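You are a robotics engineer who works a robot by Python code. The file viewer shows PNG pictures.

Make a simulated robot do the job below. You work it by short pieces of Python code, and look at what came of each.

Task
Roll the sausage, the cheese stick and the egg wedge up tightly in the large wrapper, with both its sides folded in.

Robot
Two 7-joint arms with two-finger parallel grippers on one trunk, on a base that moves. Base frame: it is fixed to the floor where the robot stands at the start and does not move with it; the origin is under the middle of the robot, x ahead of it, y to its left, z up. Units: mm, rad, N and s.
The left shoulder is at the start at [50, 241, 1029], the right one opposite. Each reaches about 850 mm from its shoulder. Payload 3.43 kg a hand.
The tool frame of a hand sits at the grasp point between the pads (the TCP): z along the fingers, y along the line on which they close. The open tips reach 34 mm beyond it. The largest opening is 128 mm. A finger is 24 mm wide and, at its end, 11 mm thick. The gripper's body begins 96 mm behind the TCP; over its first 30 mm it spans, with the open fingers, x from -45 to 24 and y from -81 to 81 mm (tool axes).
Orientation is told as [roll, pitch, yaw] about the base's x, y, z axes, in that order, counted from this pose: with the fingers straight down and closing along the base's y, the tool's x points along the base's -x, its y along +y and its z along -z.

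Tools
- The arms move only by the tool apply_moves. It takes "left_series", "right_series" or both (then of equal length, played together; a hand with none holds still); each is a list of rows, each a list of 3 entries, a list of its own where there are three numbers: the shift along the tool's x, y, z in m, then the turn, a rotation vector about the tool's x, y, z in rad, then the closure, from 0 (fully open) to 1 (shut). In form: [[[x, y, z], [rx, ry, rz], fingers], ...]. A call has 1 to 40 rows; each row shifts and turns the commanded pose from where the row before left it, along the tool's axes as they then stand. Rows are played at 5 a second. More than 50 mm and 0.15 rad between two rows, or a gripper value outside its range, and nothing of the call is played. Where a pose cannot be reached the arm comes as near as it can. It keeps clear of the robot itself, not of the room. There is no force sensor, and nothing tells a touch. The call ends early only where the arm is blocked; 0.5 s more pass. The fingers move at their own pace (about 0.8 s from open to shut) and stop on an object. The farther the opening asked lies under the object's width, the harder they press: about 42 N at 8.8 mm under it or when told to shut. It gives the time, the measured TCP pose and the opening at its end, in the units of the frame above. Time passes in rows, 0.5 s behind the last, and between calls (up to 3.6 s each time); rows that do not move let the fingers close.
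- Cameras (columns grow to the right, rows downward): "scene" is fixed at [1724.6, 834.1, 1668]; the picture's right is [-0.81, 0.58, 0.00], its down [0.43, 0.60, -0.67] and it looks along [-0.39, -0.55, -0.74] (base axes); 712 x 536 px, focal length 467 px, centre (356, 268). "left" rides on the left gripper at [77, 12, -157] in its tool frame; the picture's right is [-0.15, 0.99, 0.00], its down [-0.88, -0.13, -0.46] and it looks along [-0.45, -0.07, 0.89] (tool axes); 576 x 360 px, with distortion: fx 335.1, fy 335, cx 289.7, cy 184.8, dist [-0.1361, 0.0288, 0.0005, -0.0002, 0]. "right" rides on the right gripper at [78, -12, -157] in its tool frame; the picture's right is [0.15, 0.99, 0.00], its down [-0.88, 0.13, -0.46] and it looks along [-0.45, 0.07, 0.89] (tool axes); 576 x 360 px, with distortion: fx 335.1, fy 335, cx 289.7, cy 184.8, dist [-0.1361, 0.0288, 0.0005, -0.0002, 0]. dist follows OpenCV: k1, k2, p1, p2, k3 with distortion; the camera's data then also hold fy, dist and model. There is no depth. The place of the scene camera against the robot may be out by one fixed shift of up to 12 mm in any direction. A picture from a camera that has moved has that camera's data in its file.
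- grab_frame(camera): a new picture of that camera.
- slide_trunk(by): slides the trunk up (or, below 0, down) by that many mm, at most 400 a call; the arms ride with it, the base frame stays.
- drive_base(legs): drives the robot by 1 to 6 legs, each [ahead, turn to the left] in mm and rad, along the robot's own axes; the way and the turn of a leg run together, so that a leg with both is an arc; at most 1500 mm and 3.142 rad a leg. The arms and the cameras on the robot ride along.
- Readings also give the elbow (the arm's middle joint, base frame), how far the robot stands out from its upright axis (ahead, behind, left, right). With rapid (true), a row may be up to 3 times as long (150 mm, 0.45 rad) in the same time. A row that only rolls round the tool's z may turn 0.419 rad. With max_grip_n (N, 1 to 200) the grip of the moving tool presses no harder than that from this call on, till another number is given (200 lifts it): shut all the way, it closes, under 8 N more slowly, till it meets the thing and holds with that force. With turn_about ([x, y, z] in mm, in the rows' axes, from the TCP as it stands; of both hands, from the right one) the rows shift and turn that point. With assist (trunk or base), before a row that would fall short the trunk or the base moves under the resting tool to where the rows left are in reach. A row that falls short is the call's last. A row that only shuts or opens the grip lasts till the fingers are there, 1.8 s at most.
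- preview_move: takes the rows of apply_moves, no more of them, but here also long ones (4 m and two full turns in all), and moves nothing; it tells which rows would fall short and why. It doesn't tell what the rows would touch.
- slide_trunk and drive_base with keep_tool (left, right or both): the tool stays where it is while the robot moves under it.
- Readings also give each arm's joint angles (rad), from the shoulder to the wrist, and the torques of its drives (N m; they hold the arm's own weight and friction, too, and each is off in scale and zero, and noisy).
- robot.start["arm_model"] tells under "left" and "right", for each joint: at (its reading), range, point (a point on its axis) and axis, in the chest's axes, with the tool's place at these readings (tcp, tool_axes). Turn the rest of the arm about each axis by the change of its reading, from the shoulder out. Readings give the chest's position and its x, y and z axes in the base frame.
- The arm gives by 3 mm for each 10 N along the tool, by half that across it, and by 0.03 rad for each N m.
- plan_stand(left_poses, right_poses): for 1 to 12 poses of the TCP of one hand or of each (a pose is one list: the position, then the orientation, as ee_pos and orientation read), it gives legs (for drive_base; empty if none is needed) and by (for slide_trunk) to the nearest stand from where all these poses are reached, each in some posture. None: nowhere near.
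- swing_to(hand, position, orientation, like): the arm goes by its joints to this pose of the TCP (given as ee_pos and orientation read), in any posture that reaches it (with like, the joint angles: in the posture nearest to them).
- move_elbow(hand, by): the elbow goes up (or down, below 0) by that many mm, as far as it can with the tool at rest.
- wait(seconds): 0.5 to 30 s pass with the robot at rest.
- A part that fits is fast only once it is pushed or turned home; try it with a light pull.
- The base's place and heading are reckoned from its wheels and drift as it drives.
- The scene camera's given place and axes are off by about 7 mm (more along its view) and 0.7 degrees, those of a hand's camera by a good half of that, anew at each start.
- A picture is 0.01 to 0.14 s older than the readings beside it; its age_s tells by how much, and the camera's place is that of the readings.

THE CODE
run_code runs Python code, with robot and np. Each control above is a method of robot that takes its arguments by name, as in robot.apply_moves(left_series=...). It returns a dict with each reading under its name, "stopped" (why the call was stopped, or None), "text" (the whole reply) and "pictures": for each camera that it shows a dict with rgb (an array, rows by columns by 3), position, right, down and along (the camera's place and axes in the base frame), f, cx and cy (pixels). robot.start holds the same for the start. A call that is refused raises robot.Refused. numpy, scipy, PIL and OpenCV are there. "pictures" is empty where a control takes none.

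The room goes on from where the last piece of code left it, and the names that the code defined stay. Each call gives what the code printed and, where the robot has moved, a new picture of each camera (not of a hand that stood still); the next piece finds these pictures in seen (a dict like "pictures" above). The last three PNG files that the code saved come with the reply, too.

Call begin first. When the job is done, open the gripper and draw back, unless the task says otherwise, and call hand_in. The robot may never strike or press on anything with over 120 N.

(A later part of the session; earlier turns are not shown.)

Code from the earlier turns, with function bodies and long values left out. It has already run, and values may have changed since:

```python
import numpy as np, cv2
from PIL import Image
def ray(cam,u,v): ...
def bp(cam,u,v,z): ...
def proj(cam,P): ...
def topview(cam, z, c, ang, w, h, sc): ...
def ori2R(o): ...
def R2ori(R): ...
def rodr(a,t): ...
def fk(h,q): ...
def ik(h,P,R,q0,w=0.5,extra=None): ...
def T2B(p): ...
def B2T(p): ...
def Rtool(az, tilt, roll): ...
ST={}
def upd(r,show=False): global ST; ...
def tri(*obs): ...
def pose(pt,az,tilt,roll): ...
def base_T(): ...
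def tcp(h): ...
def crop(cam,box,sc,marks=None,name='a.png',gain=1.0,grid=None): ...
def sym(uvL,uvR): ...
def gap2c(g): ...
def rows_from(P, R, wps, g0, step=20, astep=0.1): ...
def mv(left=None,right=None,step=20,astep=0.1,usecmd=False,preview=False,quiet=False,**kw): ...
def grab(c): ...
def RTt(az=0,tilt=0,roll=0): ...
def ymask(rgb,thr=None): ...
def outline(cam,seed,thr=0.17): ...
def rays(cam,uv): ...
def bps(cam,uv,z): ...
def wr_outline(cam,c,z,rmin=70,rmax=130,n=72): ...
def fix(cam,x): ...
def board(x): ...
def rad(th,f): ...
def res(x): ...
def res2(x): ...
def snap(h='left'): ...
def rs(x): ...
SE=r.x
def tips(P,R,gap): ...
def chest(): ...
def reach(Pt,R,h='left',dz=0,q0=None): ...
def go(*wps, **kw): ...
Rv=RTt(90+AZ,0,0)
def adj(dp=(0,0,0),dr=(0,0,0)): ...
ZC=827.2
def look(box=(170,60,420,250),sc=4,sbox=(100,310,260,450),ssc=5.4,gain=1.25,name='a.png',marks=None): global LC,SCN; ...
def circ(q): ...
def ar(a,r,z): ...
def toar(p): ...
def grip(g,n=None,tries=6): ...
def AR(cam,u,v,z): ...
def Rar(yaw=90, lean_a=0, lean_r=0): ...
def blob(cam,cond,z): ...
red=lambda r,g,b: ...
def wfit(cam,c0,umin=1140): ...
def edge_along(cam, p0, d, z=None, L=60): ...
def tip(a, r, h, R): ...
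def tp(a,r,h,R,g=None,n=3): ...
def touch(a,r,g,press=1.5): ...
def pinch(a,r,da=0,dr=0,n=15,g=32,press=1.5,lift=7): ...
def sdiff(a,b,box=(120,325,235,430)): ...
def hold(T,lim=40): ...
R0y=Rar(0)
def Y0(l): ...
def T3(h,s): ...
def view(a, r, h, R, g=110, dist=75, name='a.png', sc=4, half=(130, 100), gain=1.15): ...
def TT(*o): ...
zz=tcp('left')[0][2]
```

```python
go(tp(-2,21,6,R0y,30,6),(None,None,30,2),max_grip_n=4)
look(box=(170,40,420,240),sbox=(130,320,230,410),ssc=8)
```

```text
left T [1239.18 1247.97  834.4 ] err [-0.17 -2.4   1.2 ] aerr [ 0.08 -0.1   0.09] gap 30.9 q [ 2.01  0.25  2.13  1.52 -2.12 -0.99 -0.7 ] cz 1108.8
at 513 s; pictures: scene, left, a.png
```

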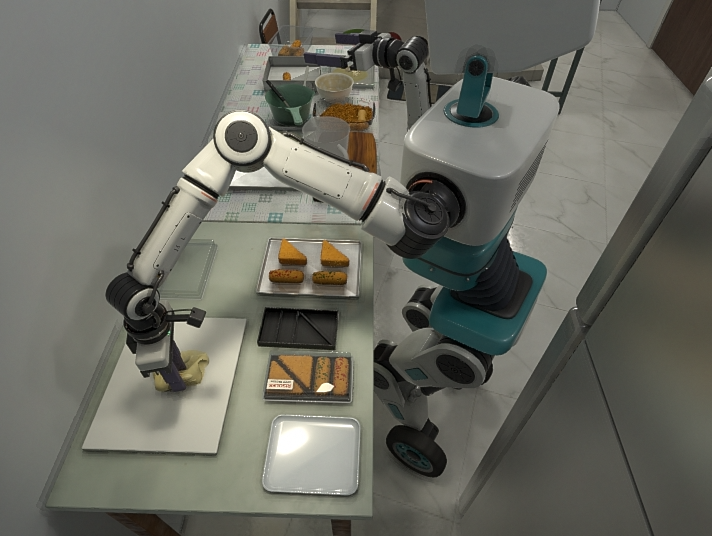

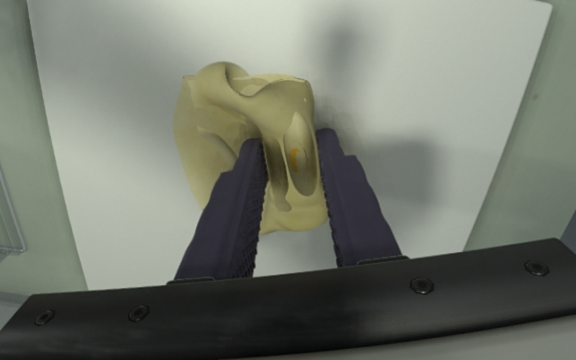

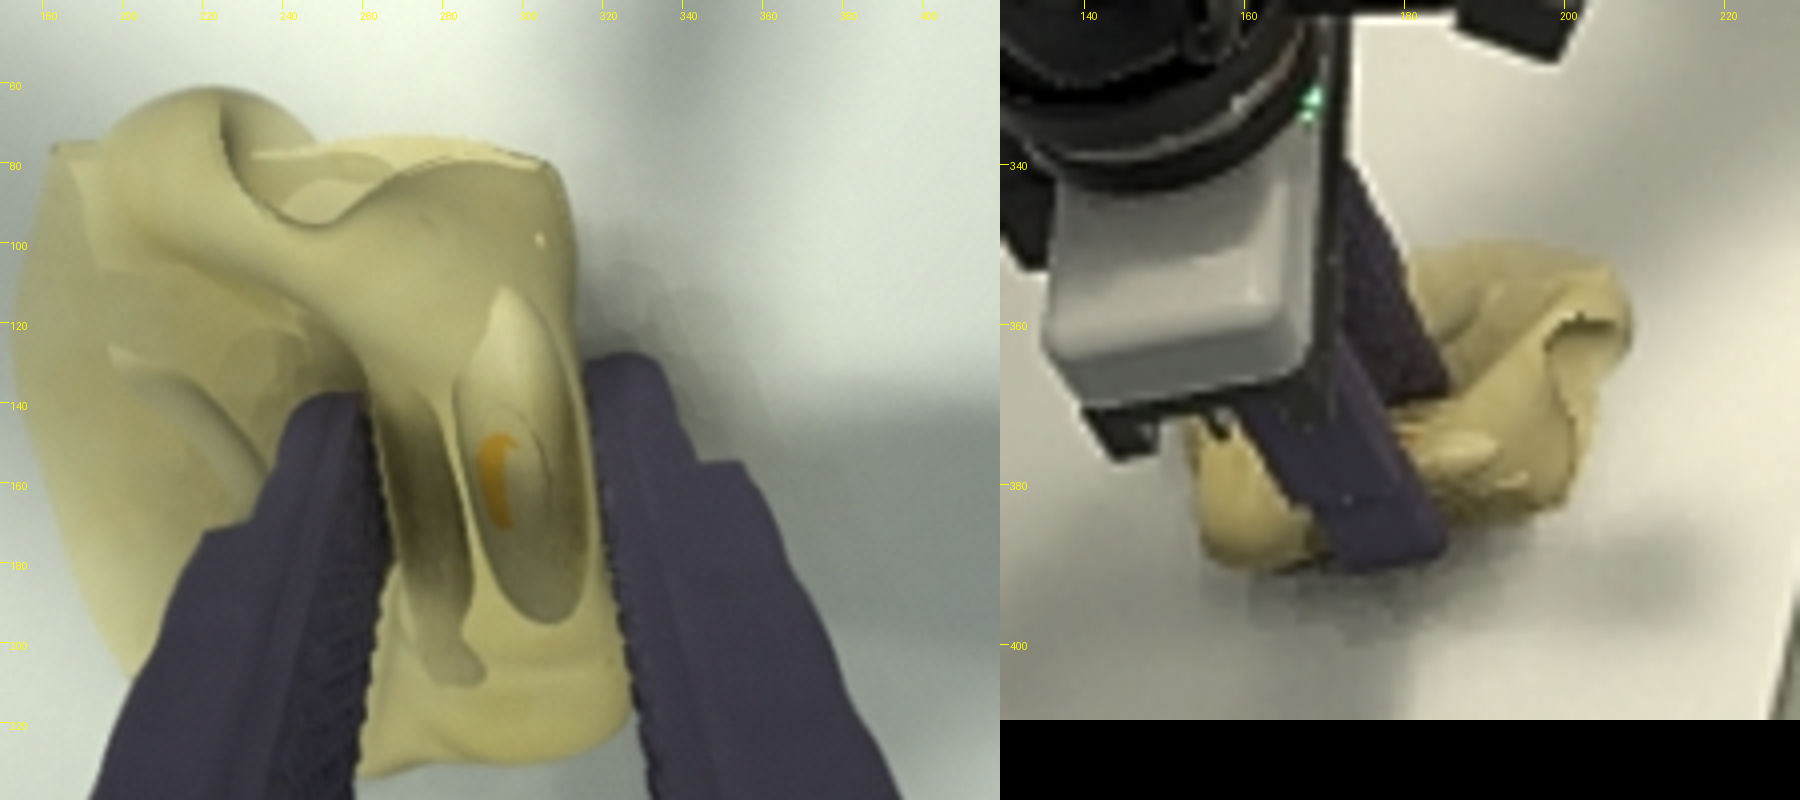

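```python
def side(a,rc,lam,gap,clear=3.0,d=6,hmin=6,n=3,g=None,lift=0):
    # side-grip waypoint: roll centre at rc, lowest finger corner 'clear' above the board
    s=np.sin(np.radians(lam));h=max(hmin,clear+(gap/2+11)*abs(s))+lift
    return tp(a,rc+d*s,h,Y0(lam),g,n)
go(side(-2,22,-10,31,g=29.5),side(-2,24,-22,31),side(-2,26,-35,31),max_grip_n=2.5)
look(box=(170,40,420,240),sbox=(130,320,230,410),ssc=8)
```

```text
left T [1235.66 1269.15  840.4 ] err [ 0.69 -1.81  1.15] aerr [ 0.33  0.07 -0.08] gap 30.6 q [ 2.17  0.76  2.2   1.31 -2.07 -1.31 -0.97] cz 1110.5
at 515 s; pictures: scene, left, a.png
```

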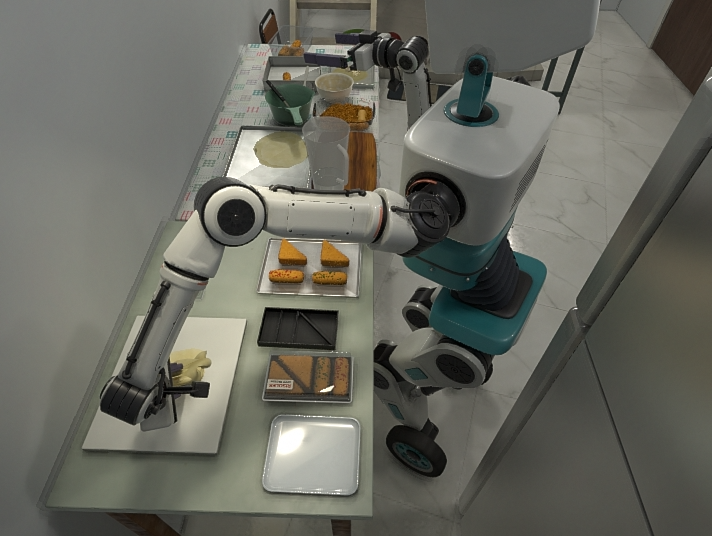

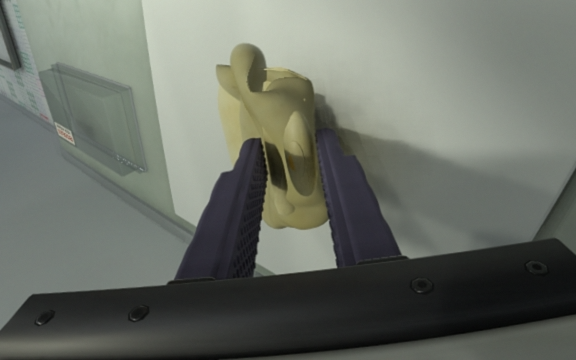

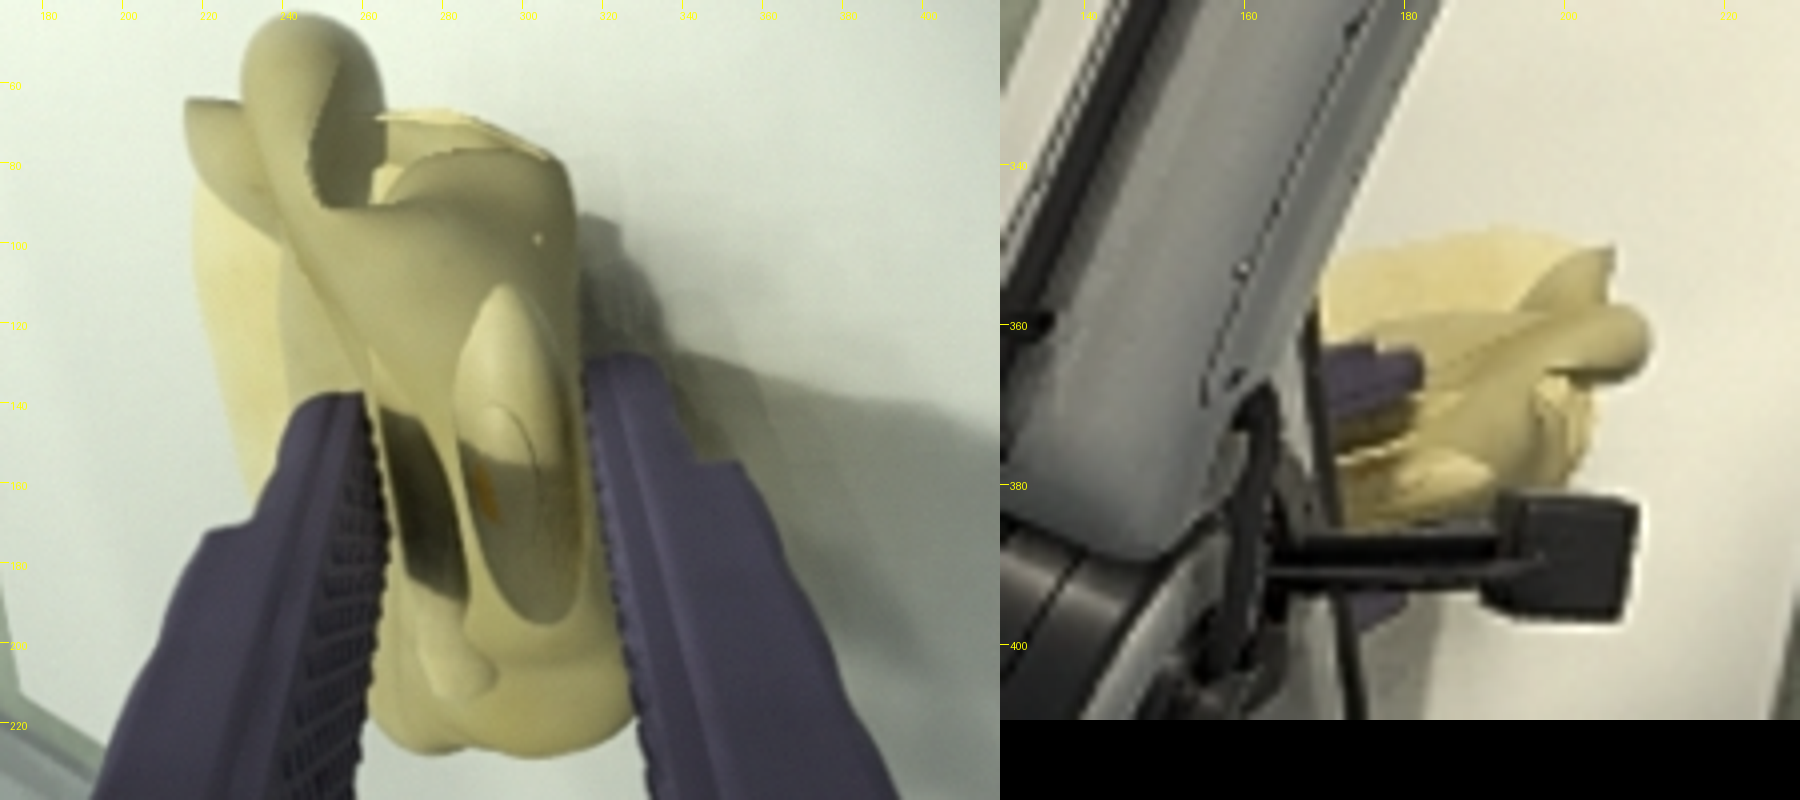

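```python
go(side(-2,28,-47,31),side(-2,30,-60,31,clear=4),max_grip_n=2.5)
print(B2T(ST['left_elbow']))
look(box=(170,20,420,240),sbox=(130,320,230,410),ssc=8)
```

```text
left T [1233.17 1281.7   838.1 ] err [ 0.74 -1.19  0.95] aerr [ 0.11  0.08 -0.03] gap 29.7 q [ 2.05  1.16  2.5   0.96 -2.1  -1.61 -0.95] cz 1107.7
[1034.23 1307.51 1143.1 ]
at 518 s; pictures: scene, left, a.png
```

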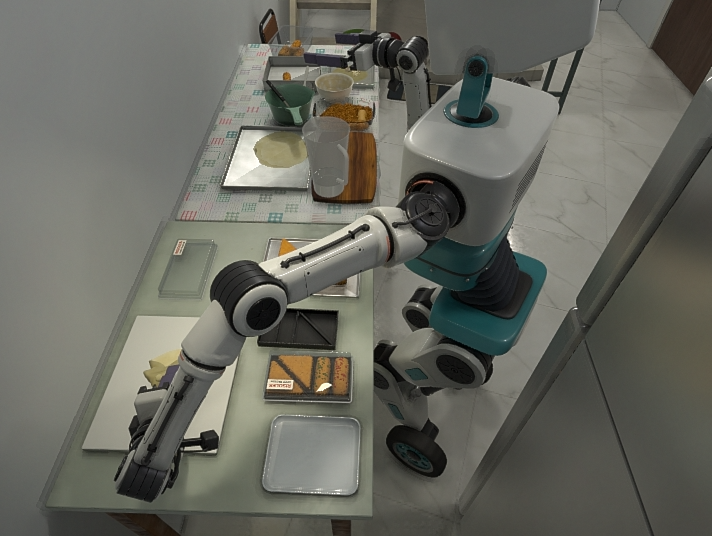

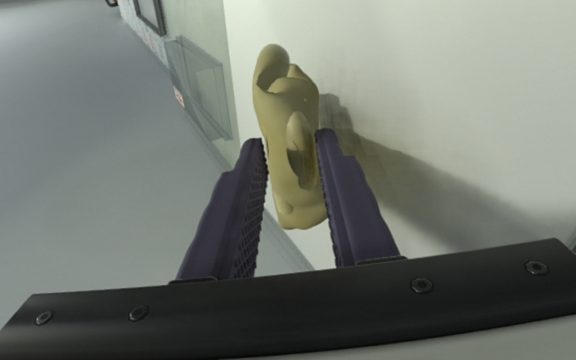

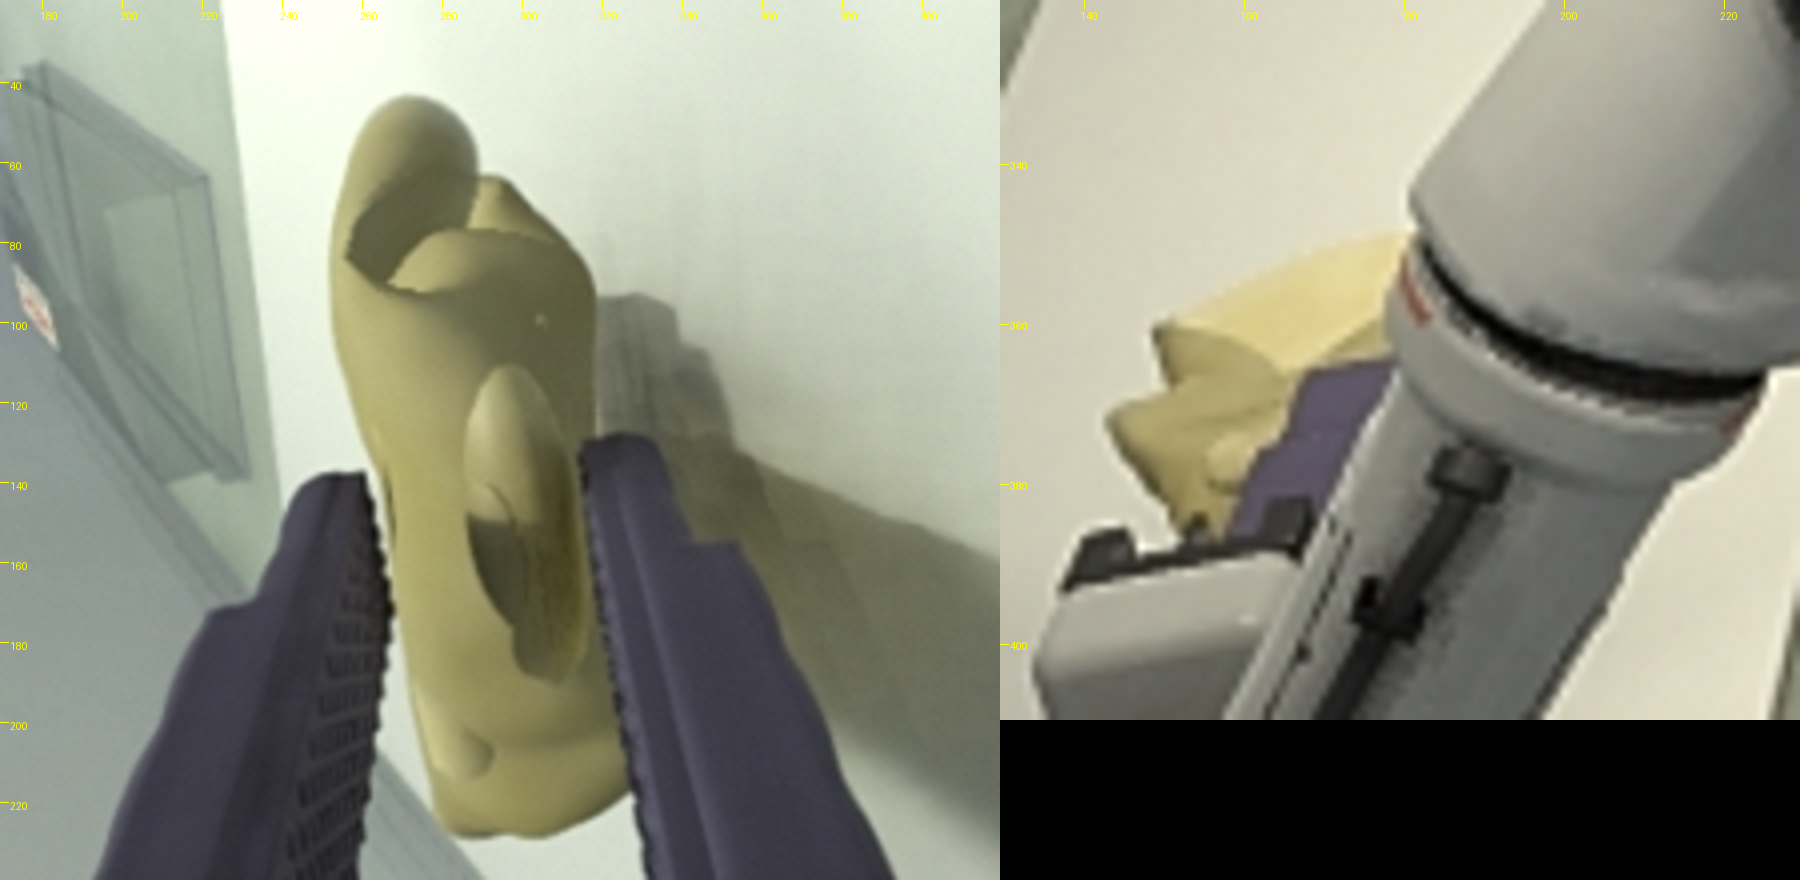

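```python
print('saus far',T3((285,207),(157.5,377)))
print('strip far corner',AR(SCN,149,360.5,796),'far ear',AR(SCN,143,372,805),AR(SCN,143,372,815))
print('tail edge?',AR(SCN,174,361,797),AR(SCN,174,361,810))
P,R=tcp('left');z=R[:,2];y=R[:,1]
for nm,q in [('front tip',P+34*z-15*y),('rear tip',P+34*z+15*y),('rear outer',P+34*z+26*y)]: print(nm,np.round(toar(B2T(q))-[0,0,793.2],1))
crop(LC,(220,30,350,240),6,name='b.png',gain=1.5,grid=10)
crop(SCN,(135,340,195,395),14,name='c.png',gain=1.2,grid=10)
cr=grab('right');Image.fromarray(cr['rgb']).save('a.png');print(B2T(tcp('right')[0]),np.round(B2T(tcp('right')[1].T),2),B2T(ST['right_elbow']))
```

```text
saus far (array([30.7, 25.3, 39.8]), [0.5, 0.5])
strip far corner [ 62.68 -40.45 796.  ] far ear [ 69.17  -9.76 805.  ] [ 65.39  -3.39 815.  ]
tail edge? [ 11.75 -27.87 797.  ] [  7.75 -19.39 810.  ]
front tip [-1.5 16.  40.8]
rear tip [-1.6 31.1 14.9]
rear outer [-1.6 36.6  5.3]
[ 948.53  473.56 1122.9 ] [[-0.15  0.09 -0.98]
 [ 0.55  0.84 -0.  ]
 [ 0.82 -0.54 -0.17]] [676.28 584.59 869.5 ]
at 518 s; pictures: b.png, c.png, a.png
```

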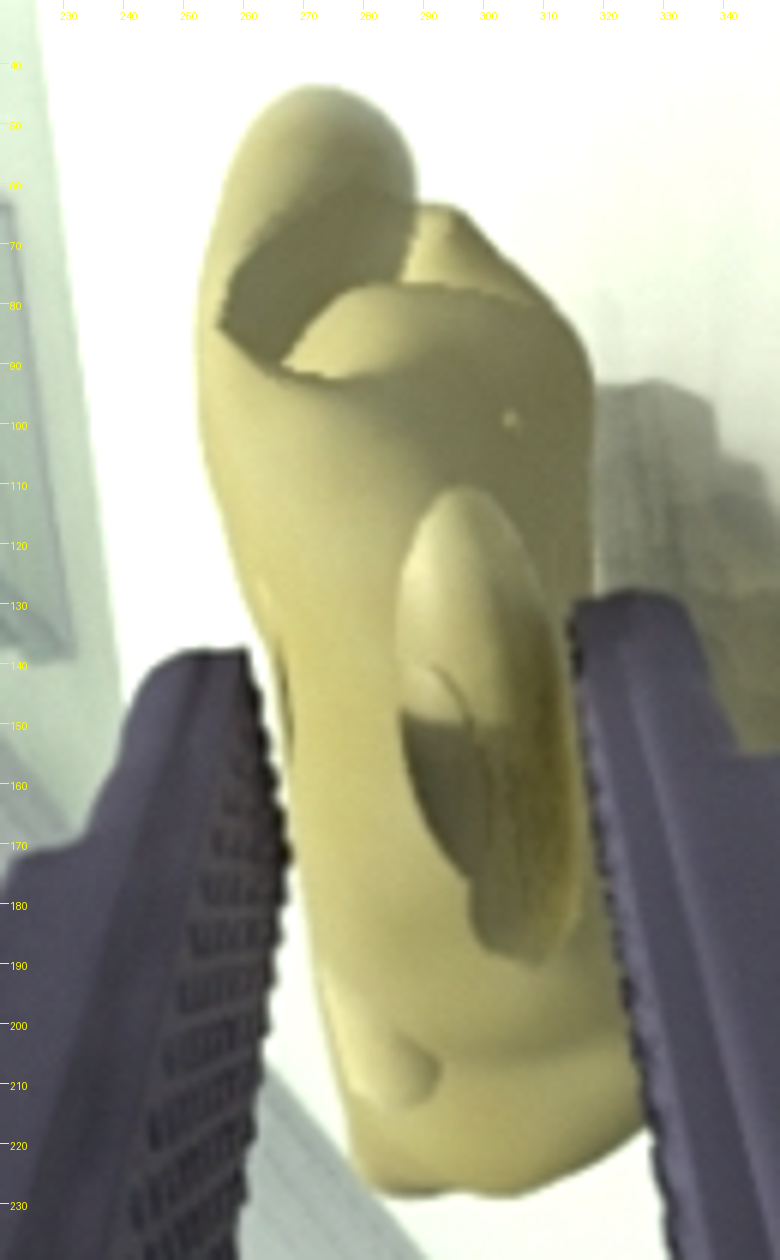

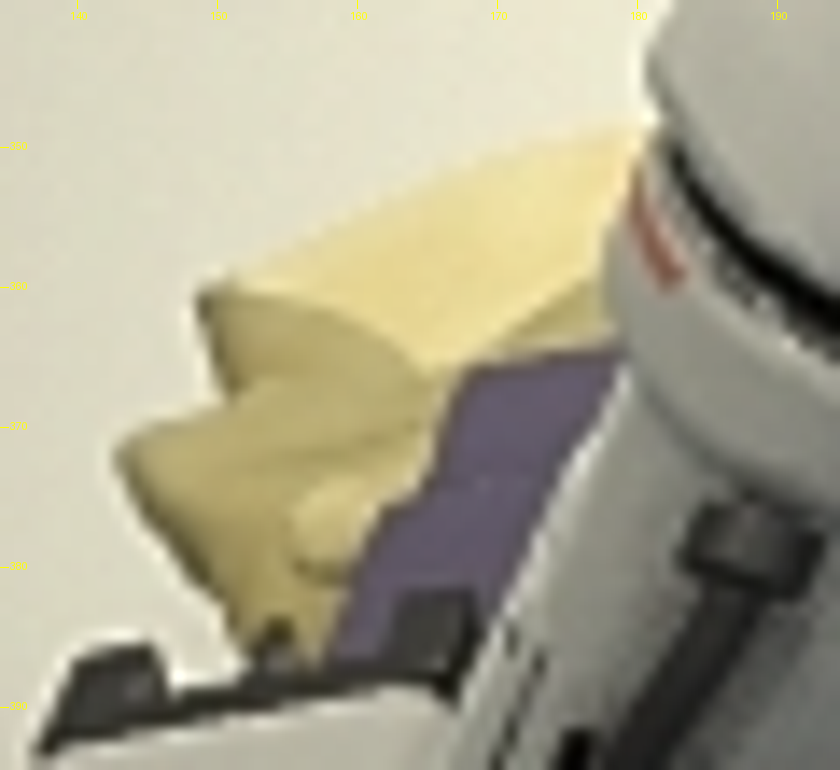

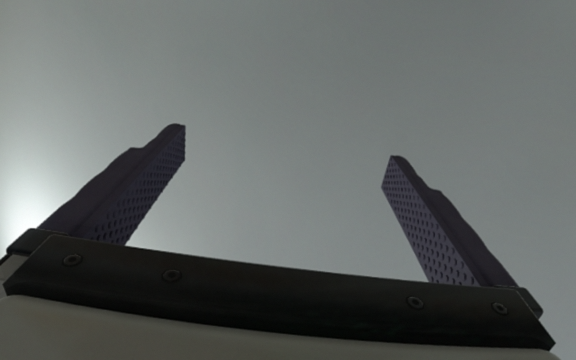

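```python
for z in (795,800,810): print(z,'near peak',AR(LC,292,63,z),'ear tip',AR(LC,272,44,z))
for p in [(272,44),(292,63),(257,84),(296,111),(304,99),(305,190),(290,229),(326,217)]:
    o,d=ray(LC,*p);O=toar(B2T(o));D=toar(B2T(o+100*d))-O
    print(p,[tuple(np.round((O+D*(a-O[0])/D[0])-[0,0,793.2],0)) for a in ([-65,-55,-45,-35,-25] if p[1]<150 else [20,30,40,50])])
print('far ear',T3((281,228),(143,372)))
```

```text
795 near peak [-47.69  -9.12 795.  ] ear tip [-60.13 -33.89 795.  ]
800 near peak [-48.92  -0.21 800.  ] ear tip [-60.8  -23.87 800.  ]
810 near peak [-51.39  17.62 810.  ] ear tip [-62.15  -3.82 810.  ]
(272, 44) [(np.float64(-65.0), np.float64(38.0), np.float64(38.0)), (np.float64(-55.0), np.float64(-110.0), np.float64(-36.0)), (np.float64(-45.0), np.float64(-258.0), np.float64(-110.0)), (np.float64(-35.0), np.float64(-407.0), np.float64(-184.0)), (np.float64(-25.0), np.float64(-555.0), np.float64(-258.0))]
(292, 63) [(np.float64(-65.0), np.float64(116.0), np.float64(72.0)), (np.float64(-55.0), np.float64(44.0), np.float64(31.0)), (np.float64(-45.0), np.float64(-29.0), np.float64(-9.0)), (np.float64(-35.0), np.float64(-101.0), np.float64(-50.0)), (np.float64(-25.0), np.float64(-173.0), np.float64(-90.0))]
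(257, 84) [(np.float64(-65.0), np.float64(133.0), np.float64(89.0)), (np.float64(-55.0), np.float64(77.0), np.float64(65.0)), (np.float64(-45.0), np.float64(21.0), np.float64(42.0)), (np.float64(-35.0), np.float64(-35.0), np.float64(18.0)), (np.float64(-25.0), np.float64(-91.0), np.float64(-6.0))]
(296, 111) [(np.float64(-65.0), np.float64(156.0), np.float64(95.0)), (np.float64(-55.0), np.float64(123.0), np.float64(76.0)), (np.float64(-45.0), np.float64(89.0), np.float64(58.0)), (np.float64(-35.0), np.float64(56.0), np.float64(40.0)), (np.float64(-25.0), np.float64(23.0), np.float64(21.0))]
(304, 99) [(np.float64(-65.0), np.float64(152.0), np.float64(91.0)), (np.float64(-55.0), np.float64(114.0), np.float64(69.0)), (np.float64(-45.0), np.float64(77.0), np.float64(47.0)), (np.float64(-35.0), np.float64(39.0), np.float64(25.0)), (np.float64(-25.0), np.float64(1.0), np.float64(2.0))]
(305, 190) [(np.float64(20.0), np.float64(34.0), np.float64(29.0)), (np.float64(30.0), np.float64(18.0), np.float64(20.0)), (np.float64(40.0), np.float64(1.0), np.float64(11.0)), (np.float64(50.0), np.float64(-15.0), np.float64(2.0))]
(290, 229) [(np.float64(20.0), np.float64(63.0), np.float64(56.0)), (np.float64(30.0), np.float64(50.0), np.float64(50.0)), (np.float64(40.0), np.float64(37.0), np.float64(44.0)), (np.float64(50.0), np.float64(23.0), np.float64(38.0))]
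(326, 217) [(np.float64(20.0), np.float64(67.0), np.float64(36.0)), (np.float64(30.0), np.float64(54.0), np.float64(28.0)), (np.float64(40.0), np.float64(41.0), np.float64(20.0)), (np.float64(50.0), np.float64(28.0), np.float64(12.0))]
far ear (array([59.5,  5.8, 36.7]), [0.4, 0.4])
at 518 s; pictures: none, as the robot has not moved
```

```python
L0=snap();S0=grab('scene')
upd(robot.wait(seconds=1));L1=snap();S1=grab('scene')
print('rest',sdiff(S0,S1),(np.abs(L0['rgb'].astype(int)-L1['rgb']).max(2)>40).sum())
go((None,None,26,5),max_grip_n=2.5)
look(box=(200,20,400,240),sbox=(130,330,210,410),ssc=10)
```

```text
rest 0 1
left T [1233.37 1281.6   838.  ] err [ 0.94 -1.29  0.85] aerr [ 0.14 -0.03 -0.03] gap 29.7 q [ 2.05  1.16  2.49  0.96 -2.1  -1.61 -0.95] cz 1107.7
at 520 s; pictures: scene, a.png
```

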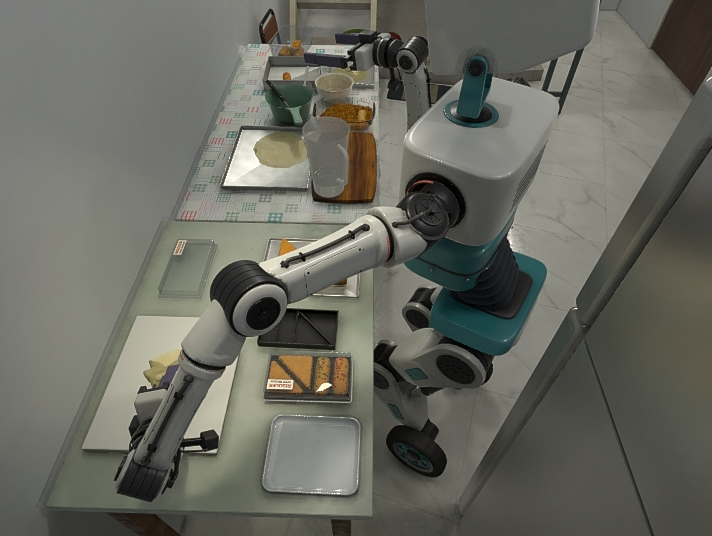

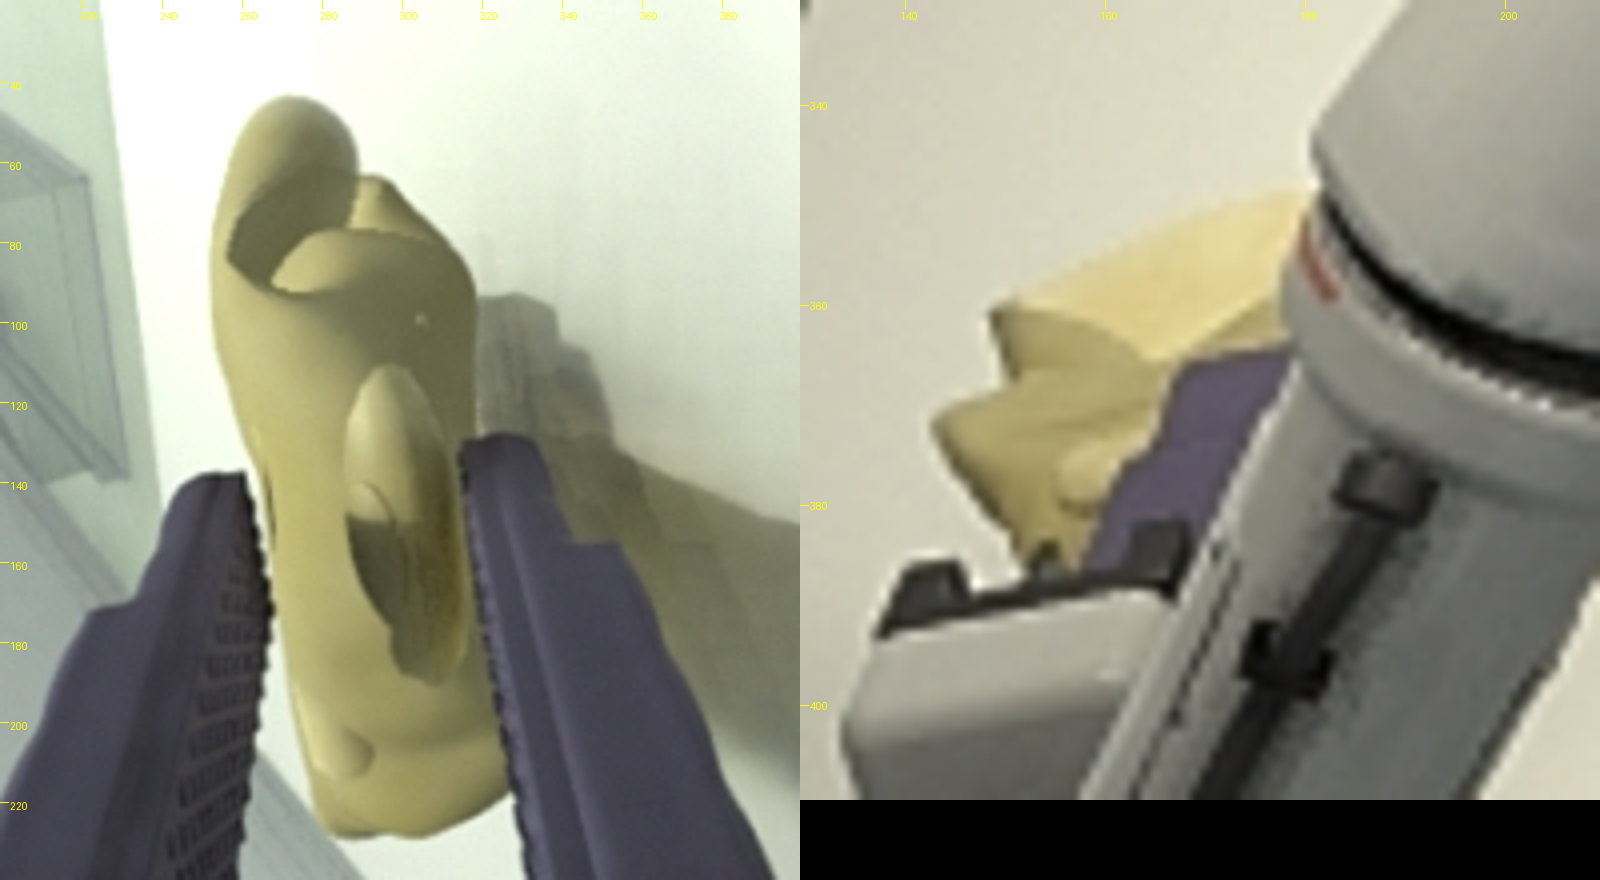

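```python
r=upd(robot.move_elbow(hand='left',by=-30));print(r['stopped'],B2T(ST['left_elbow']),ST['left_joint angles'])
look(box=(200,20,400,240),sbox=(130,330,220,410),ssc=10)
```

```text
None [1067.34 1264.35 1122.5 ] [1.73, 0.986, 2.327, 0.962, -1.667, -1.833, -1.023]
at 522 s; pictures: scene, a.png
```

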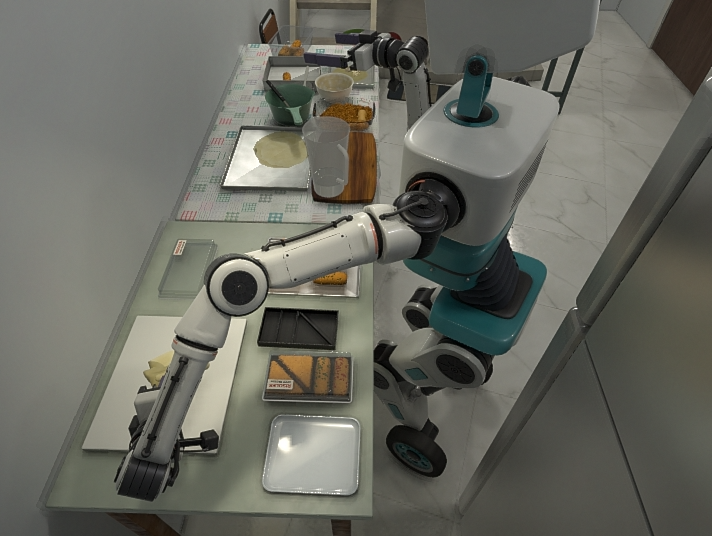

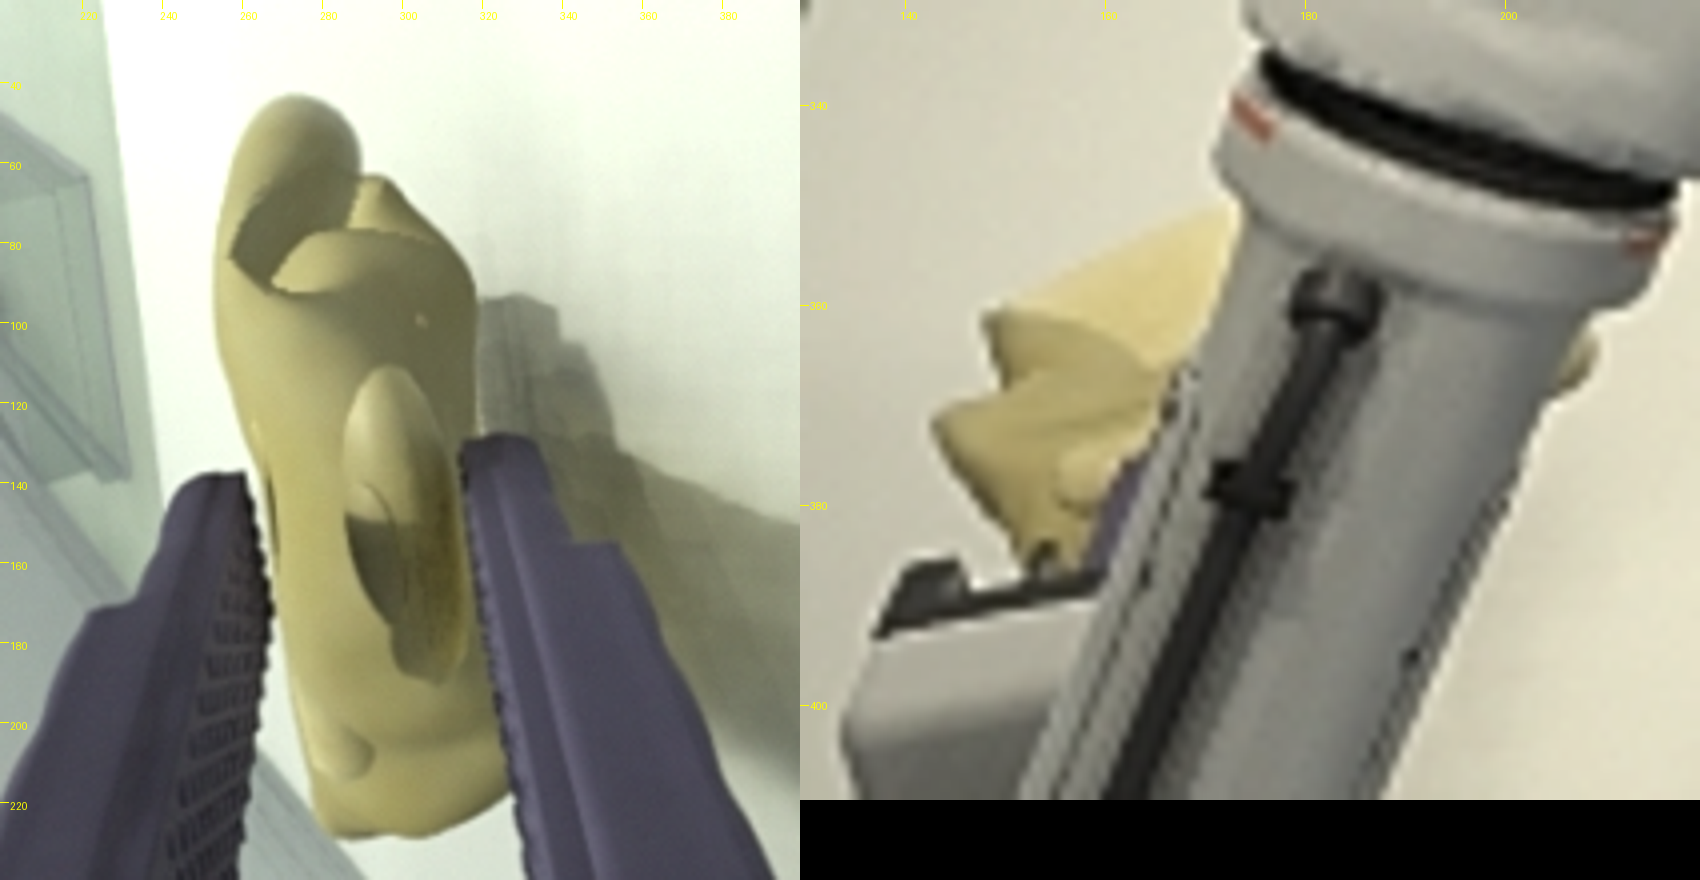

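```python
r=upd(robot.move_elbow(hand='left',by=22));print(r['stopped'],B2T(ST['left_elbow']),ST['left_joint angles'])
go(side(-2,32,-45,31,lift=3),side(-2,34,-30,31,lift=8),side(-2,36,-15,31,lift=14),max_grip_n=2.5)
look(box=(170,20,400,240),sbox=(130,330,220,410),ssc=10)
```

```text
None [1046.82 1289.58 1142.  ] [1.899, 1.087, 2.447, 0.956, -1.923, -1.695, -0.991]
left T [1234.27 1270.49  850.3 ] err [-0.45 -1.64  0.4 ] aerr [ 0.09  0.08 -0.2 ] gap 28.2 q [ 2.01  0.41  2.01  1.46 -1.94 -1.25 -0.93] cz 1109.0
at 526 s; pictures: scene, left, a.png
```

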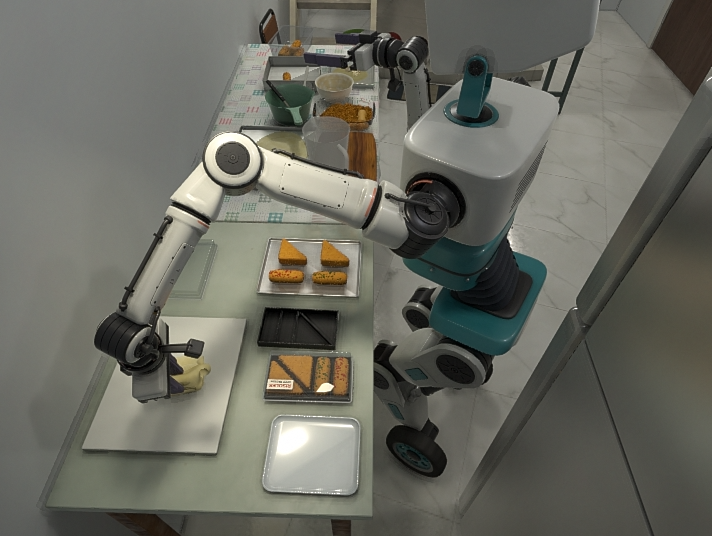

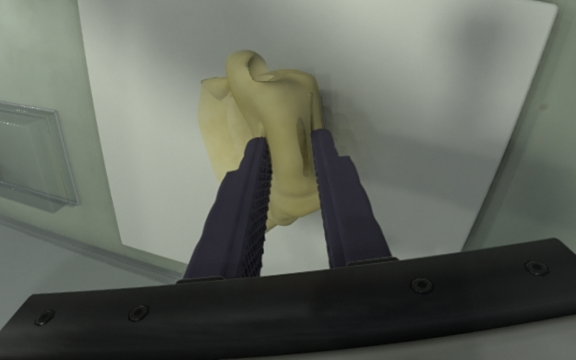

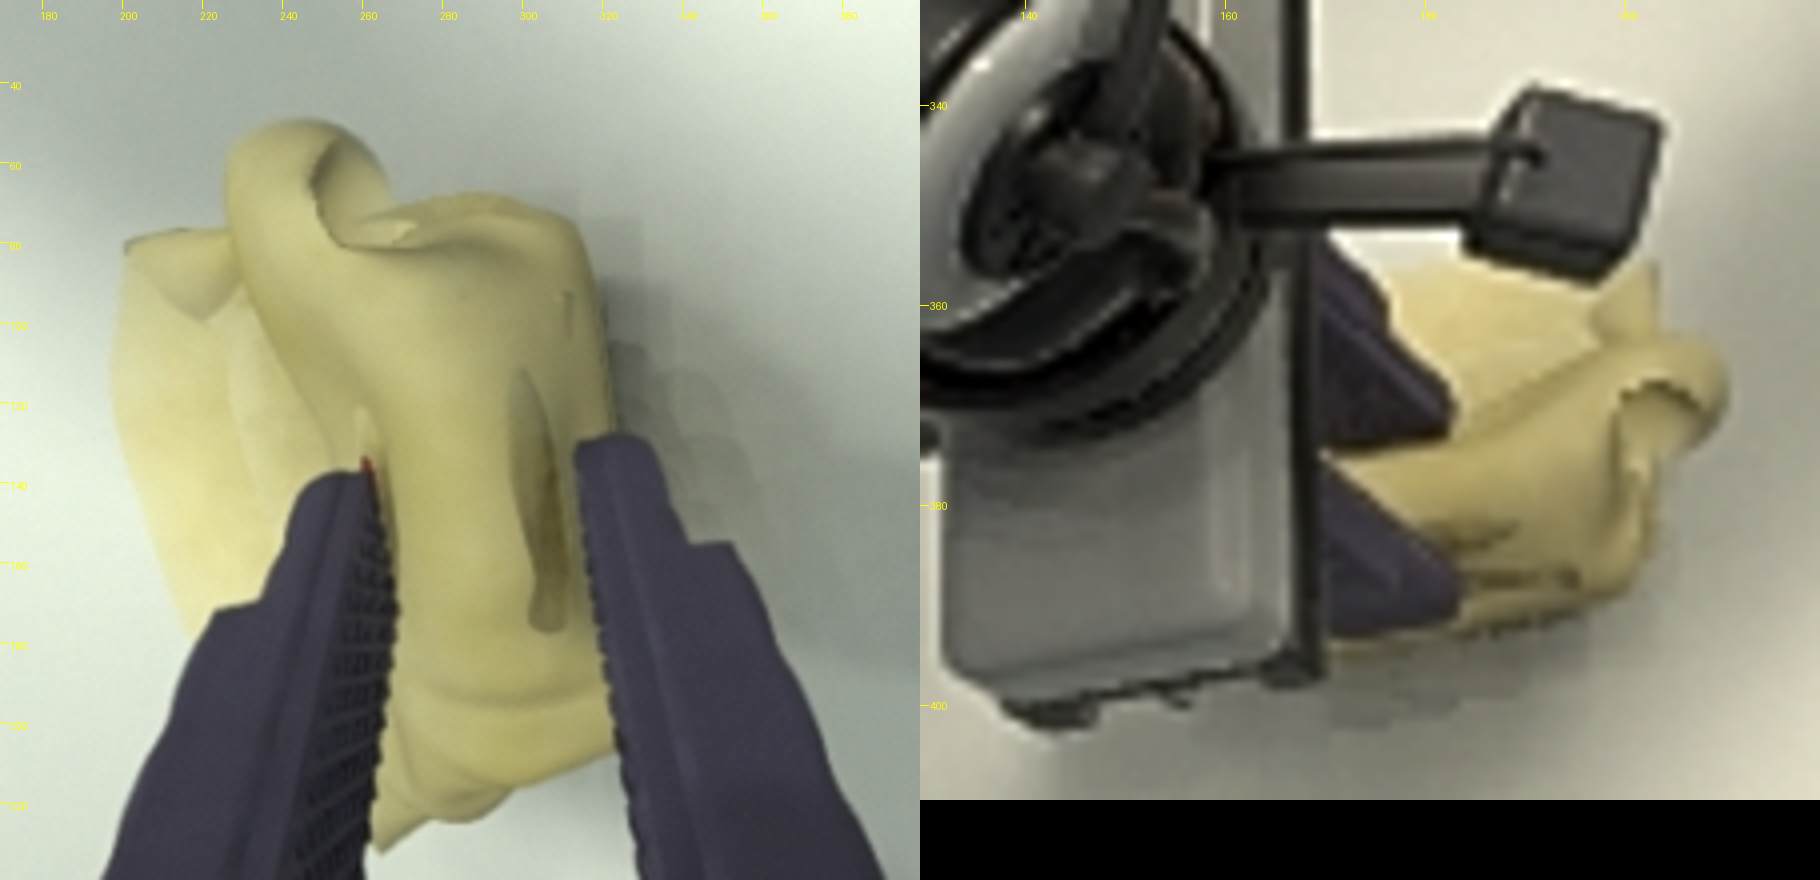

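```python
go(tp(-2,36,15,Y0(-8),None,4),max_grip_n=2.5)
go(tp(-2,36,13,Y0(-5),44,4),max_grip_n=200,quiet=True)
go(tp(-2,36,50,Y0(0),60,4),quiet=True)
V1=view(0,10,10,Y0(0),dist=55,name='a.png')
SCN=fix(grab('scene'),SE)
go(tp(0,0,90,Rar(90,0,0),110,3),quiet=True,astep=0.14)
V3=view(0,10,10,Rar(90,0,0),dist=55,name='b.png')
V4=view(0,10,10,Rar(90,0,35),dist=70,name='c.png')
```

```text
left T [1235.54 1268.81  842.6 ] err [ 0.3  -0.86  0.73] aerr [ 0.37  0.08 -0.31] gap 25.8 q [ 1.95  0.32  2.    1.49 -1.94 -1.19 -0.87] cz 1109.0
at 536 s; pictures: scene, left, a.png, b.png, c.png
```

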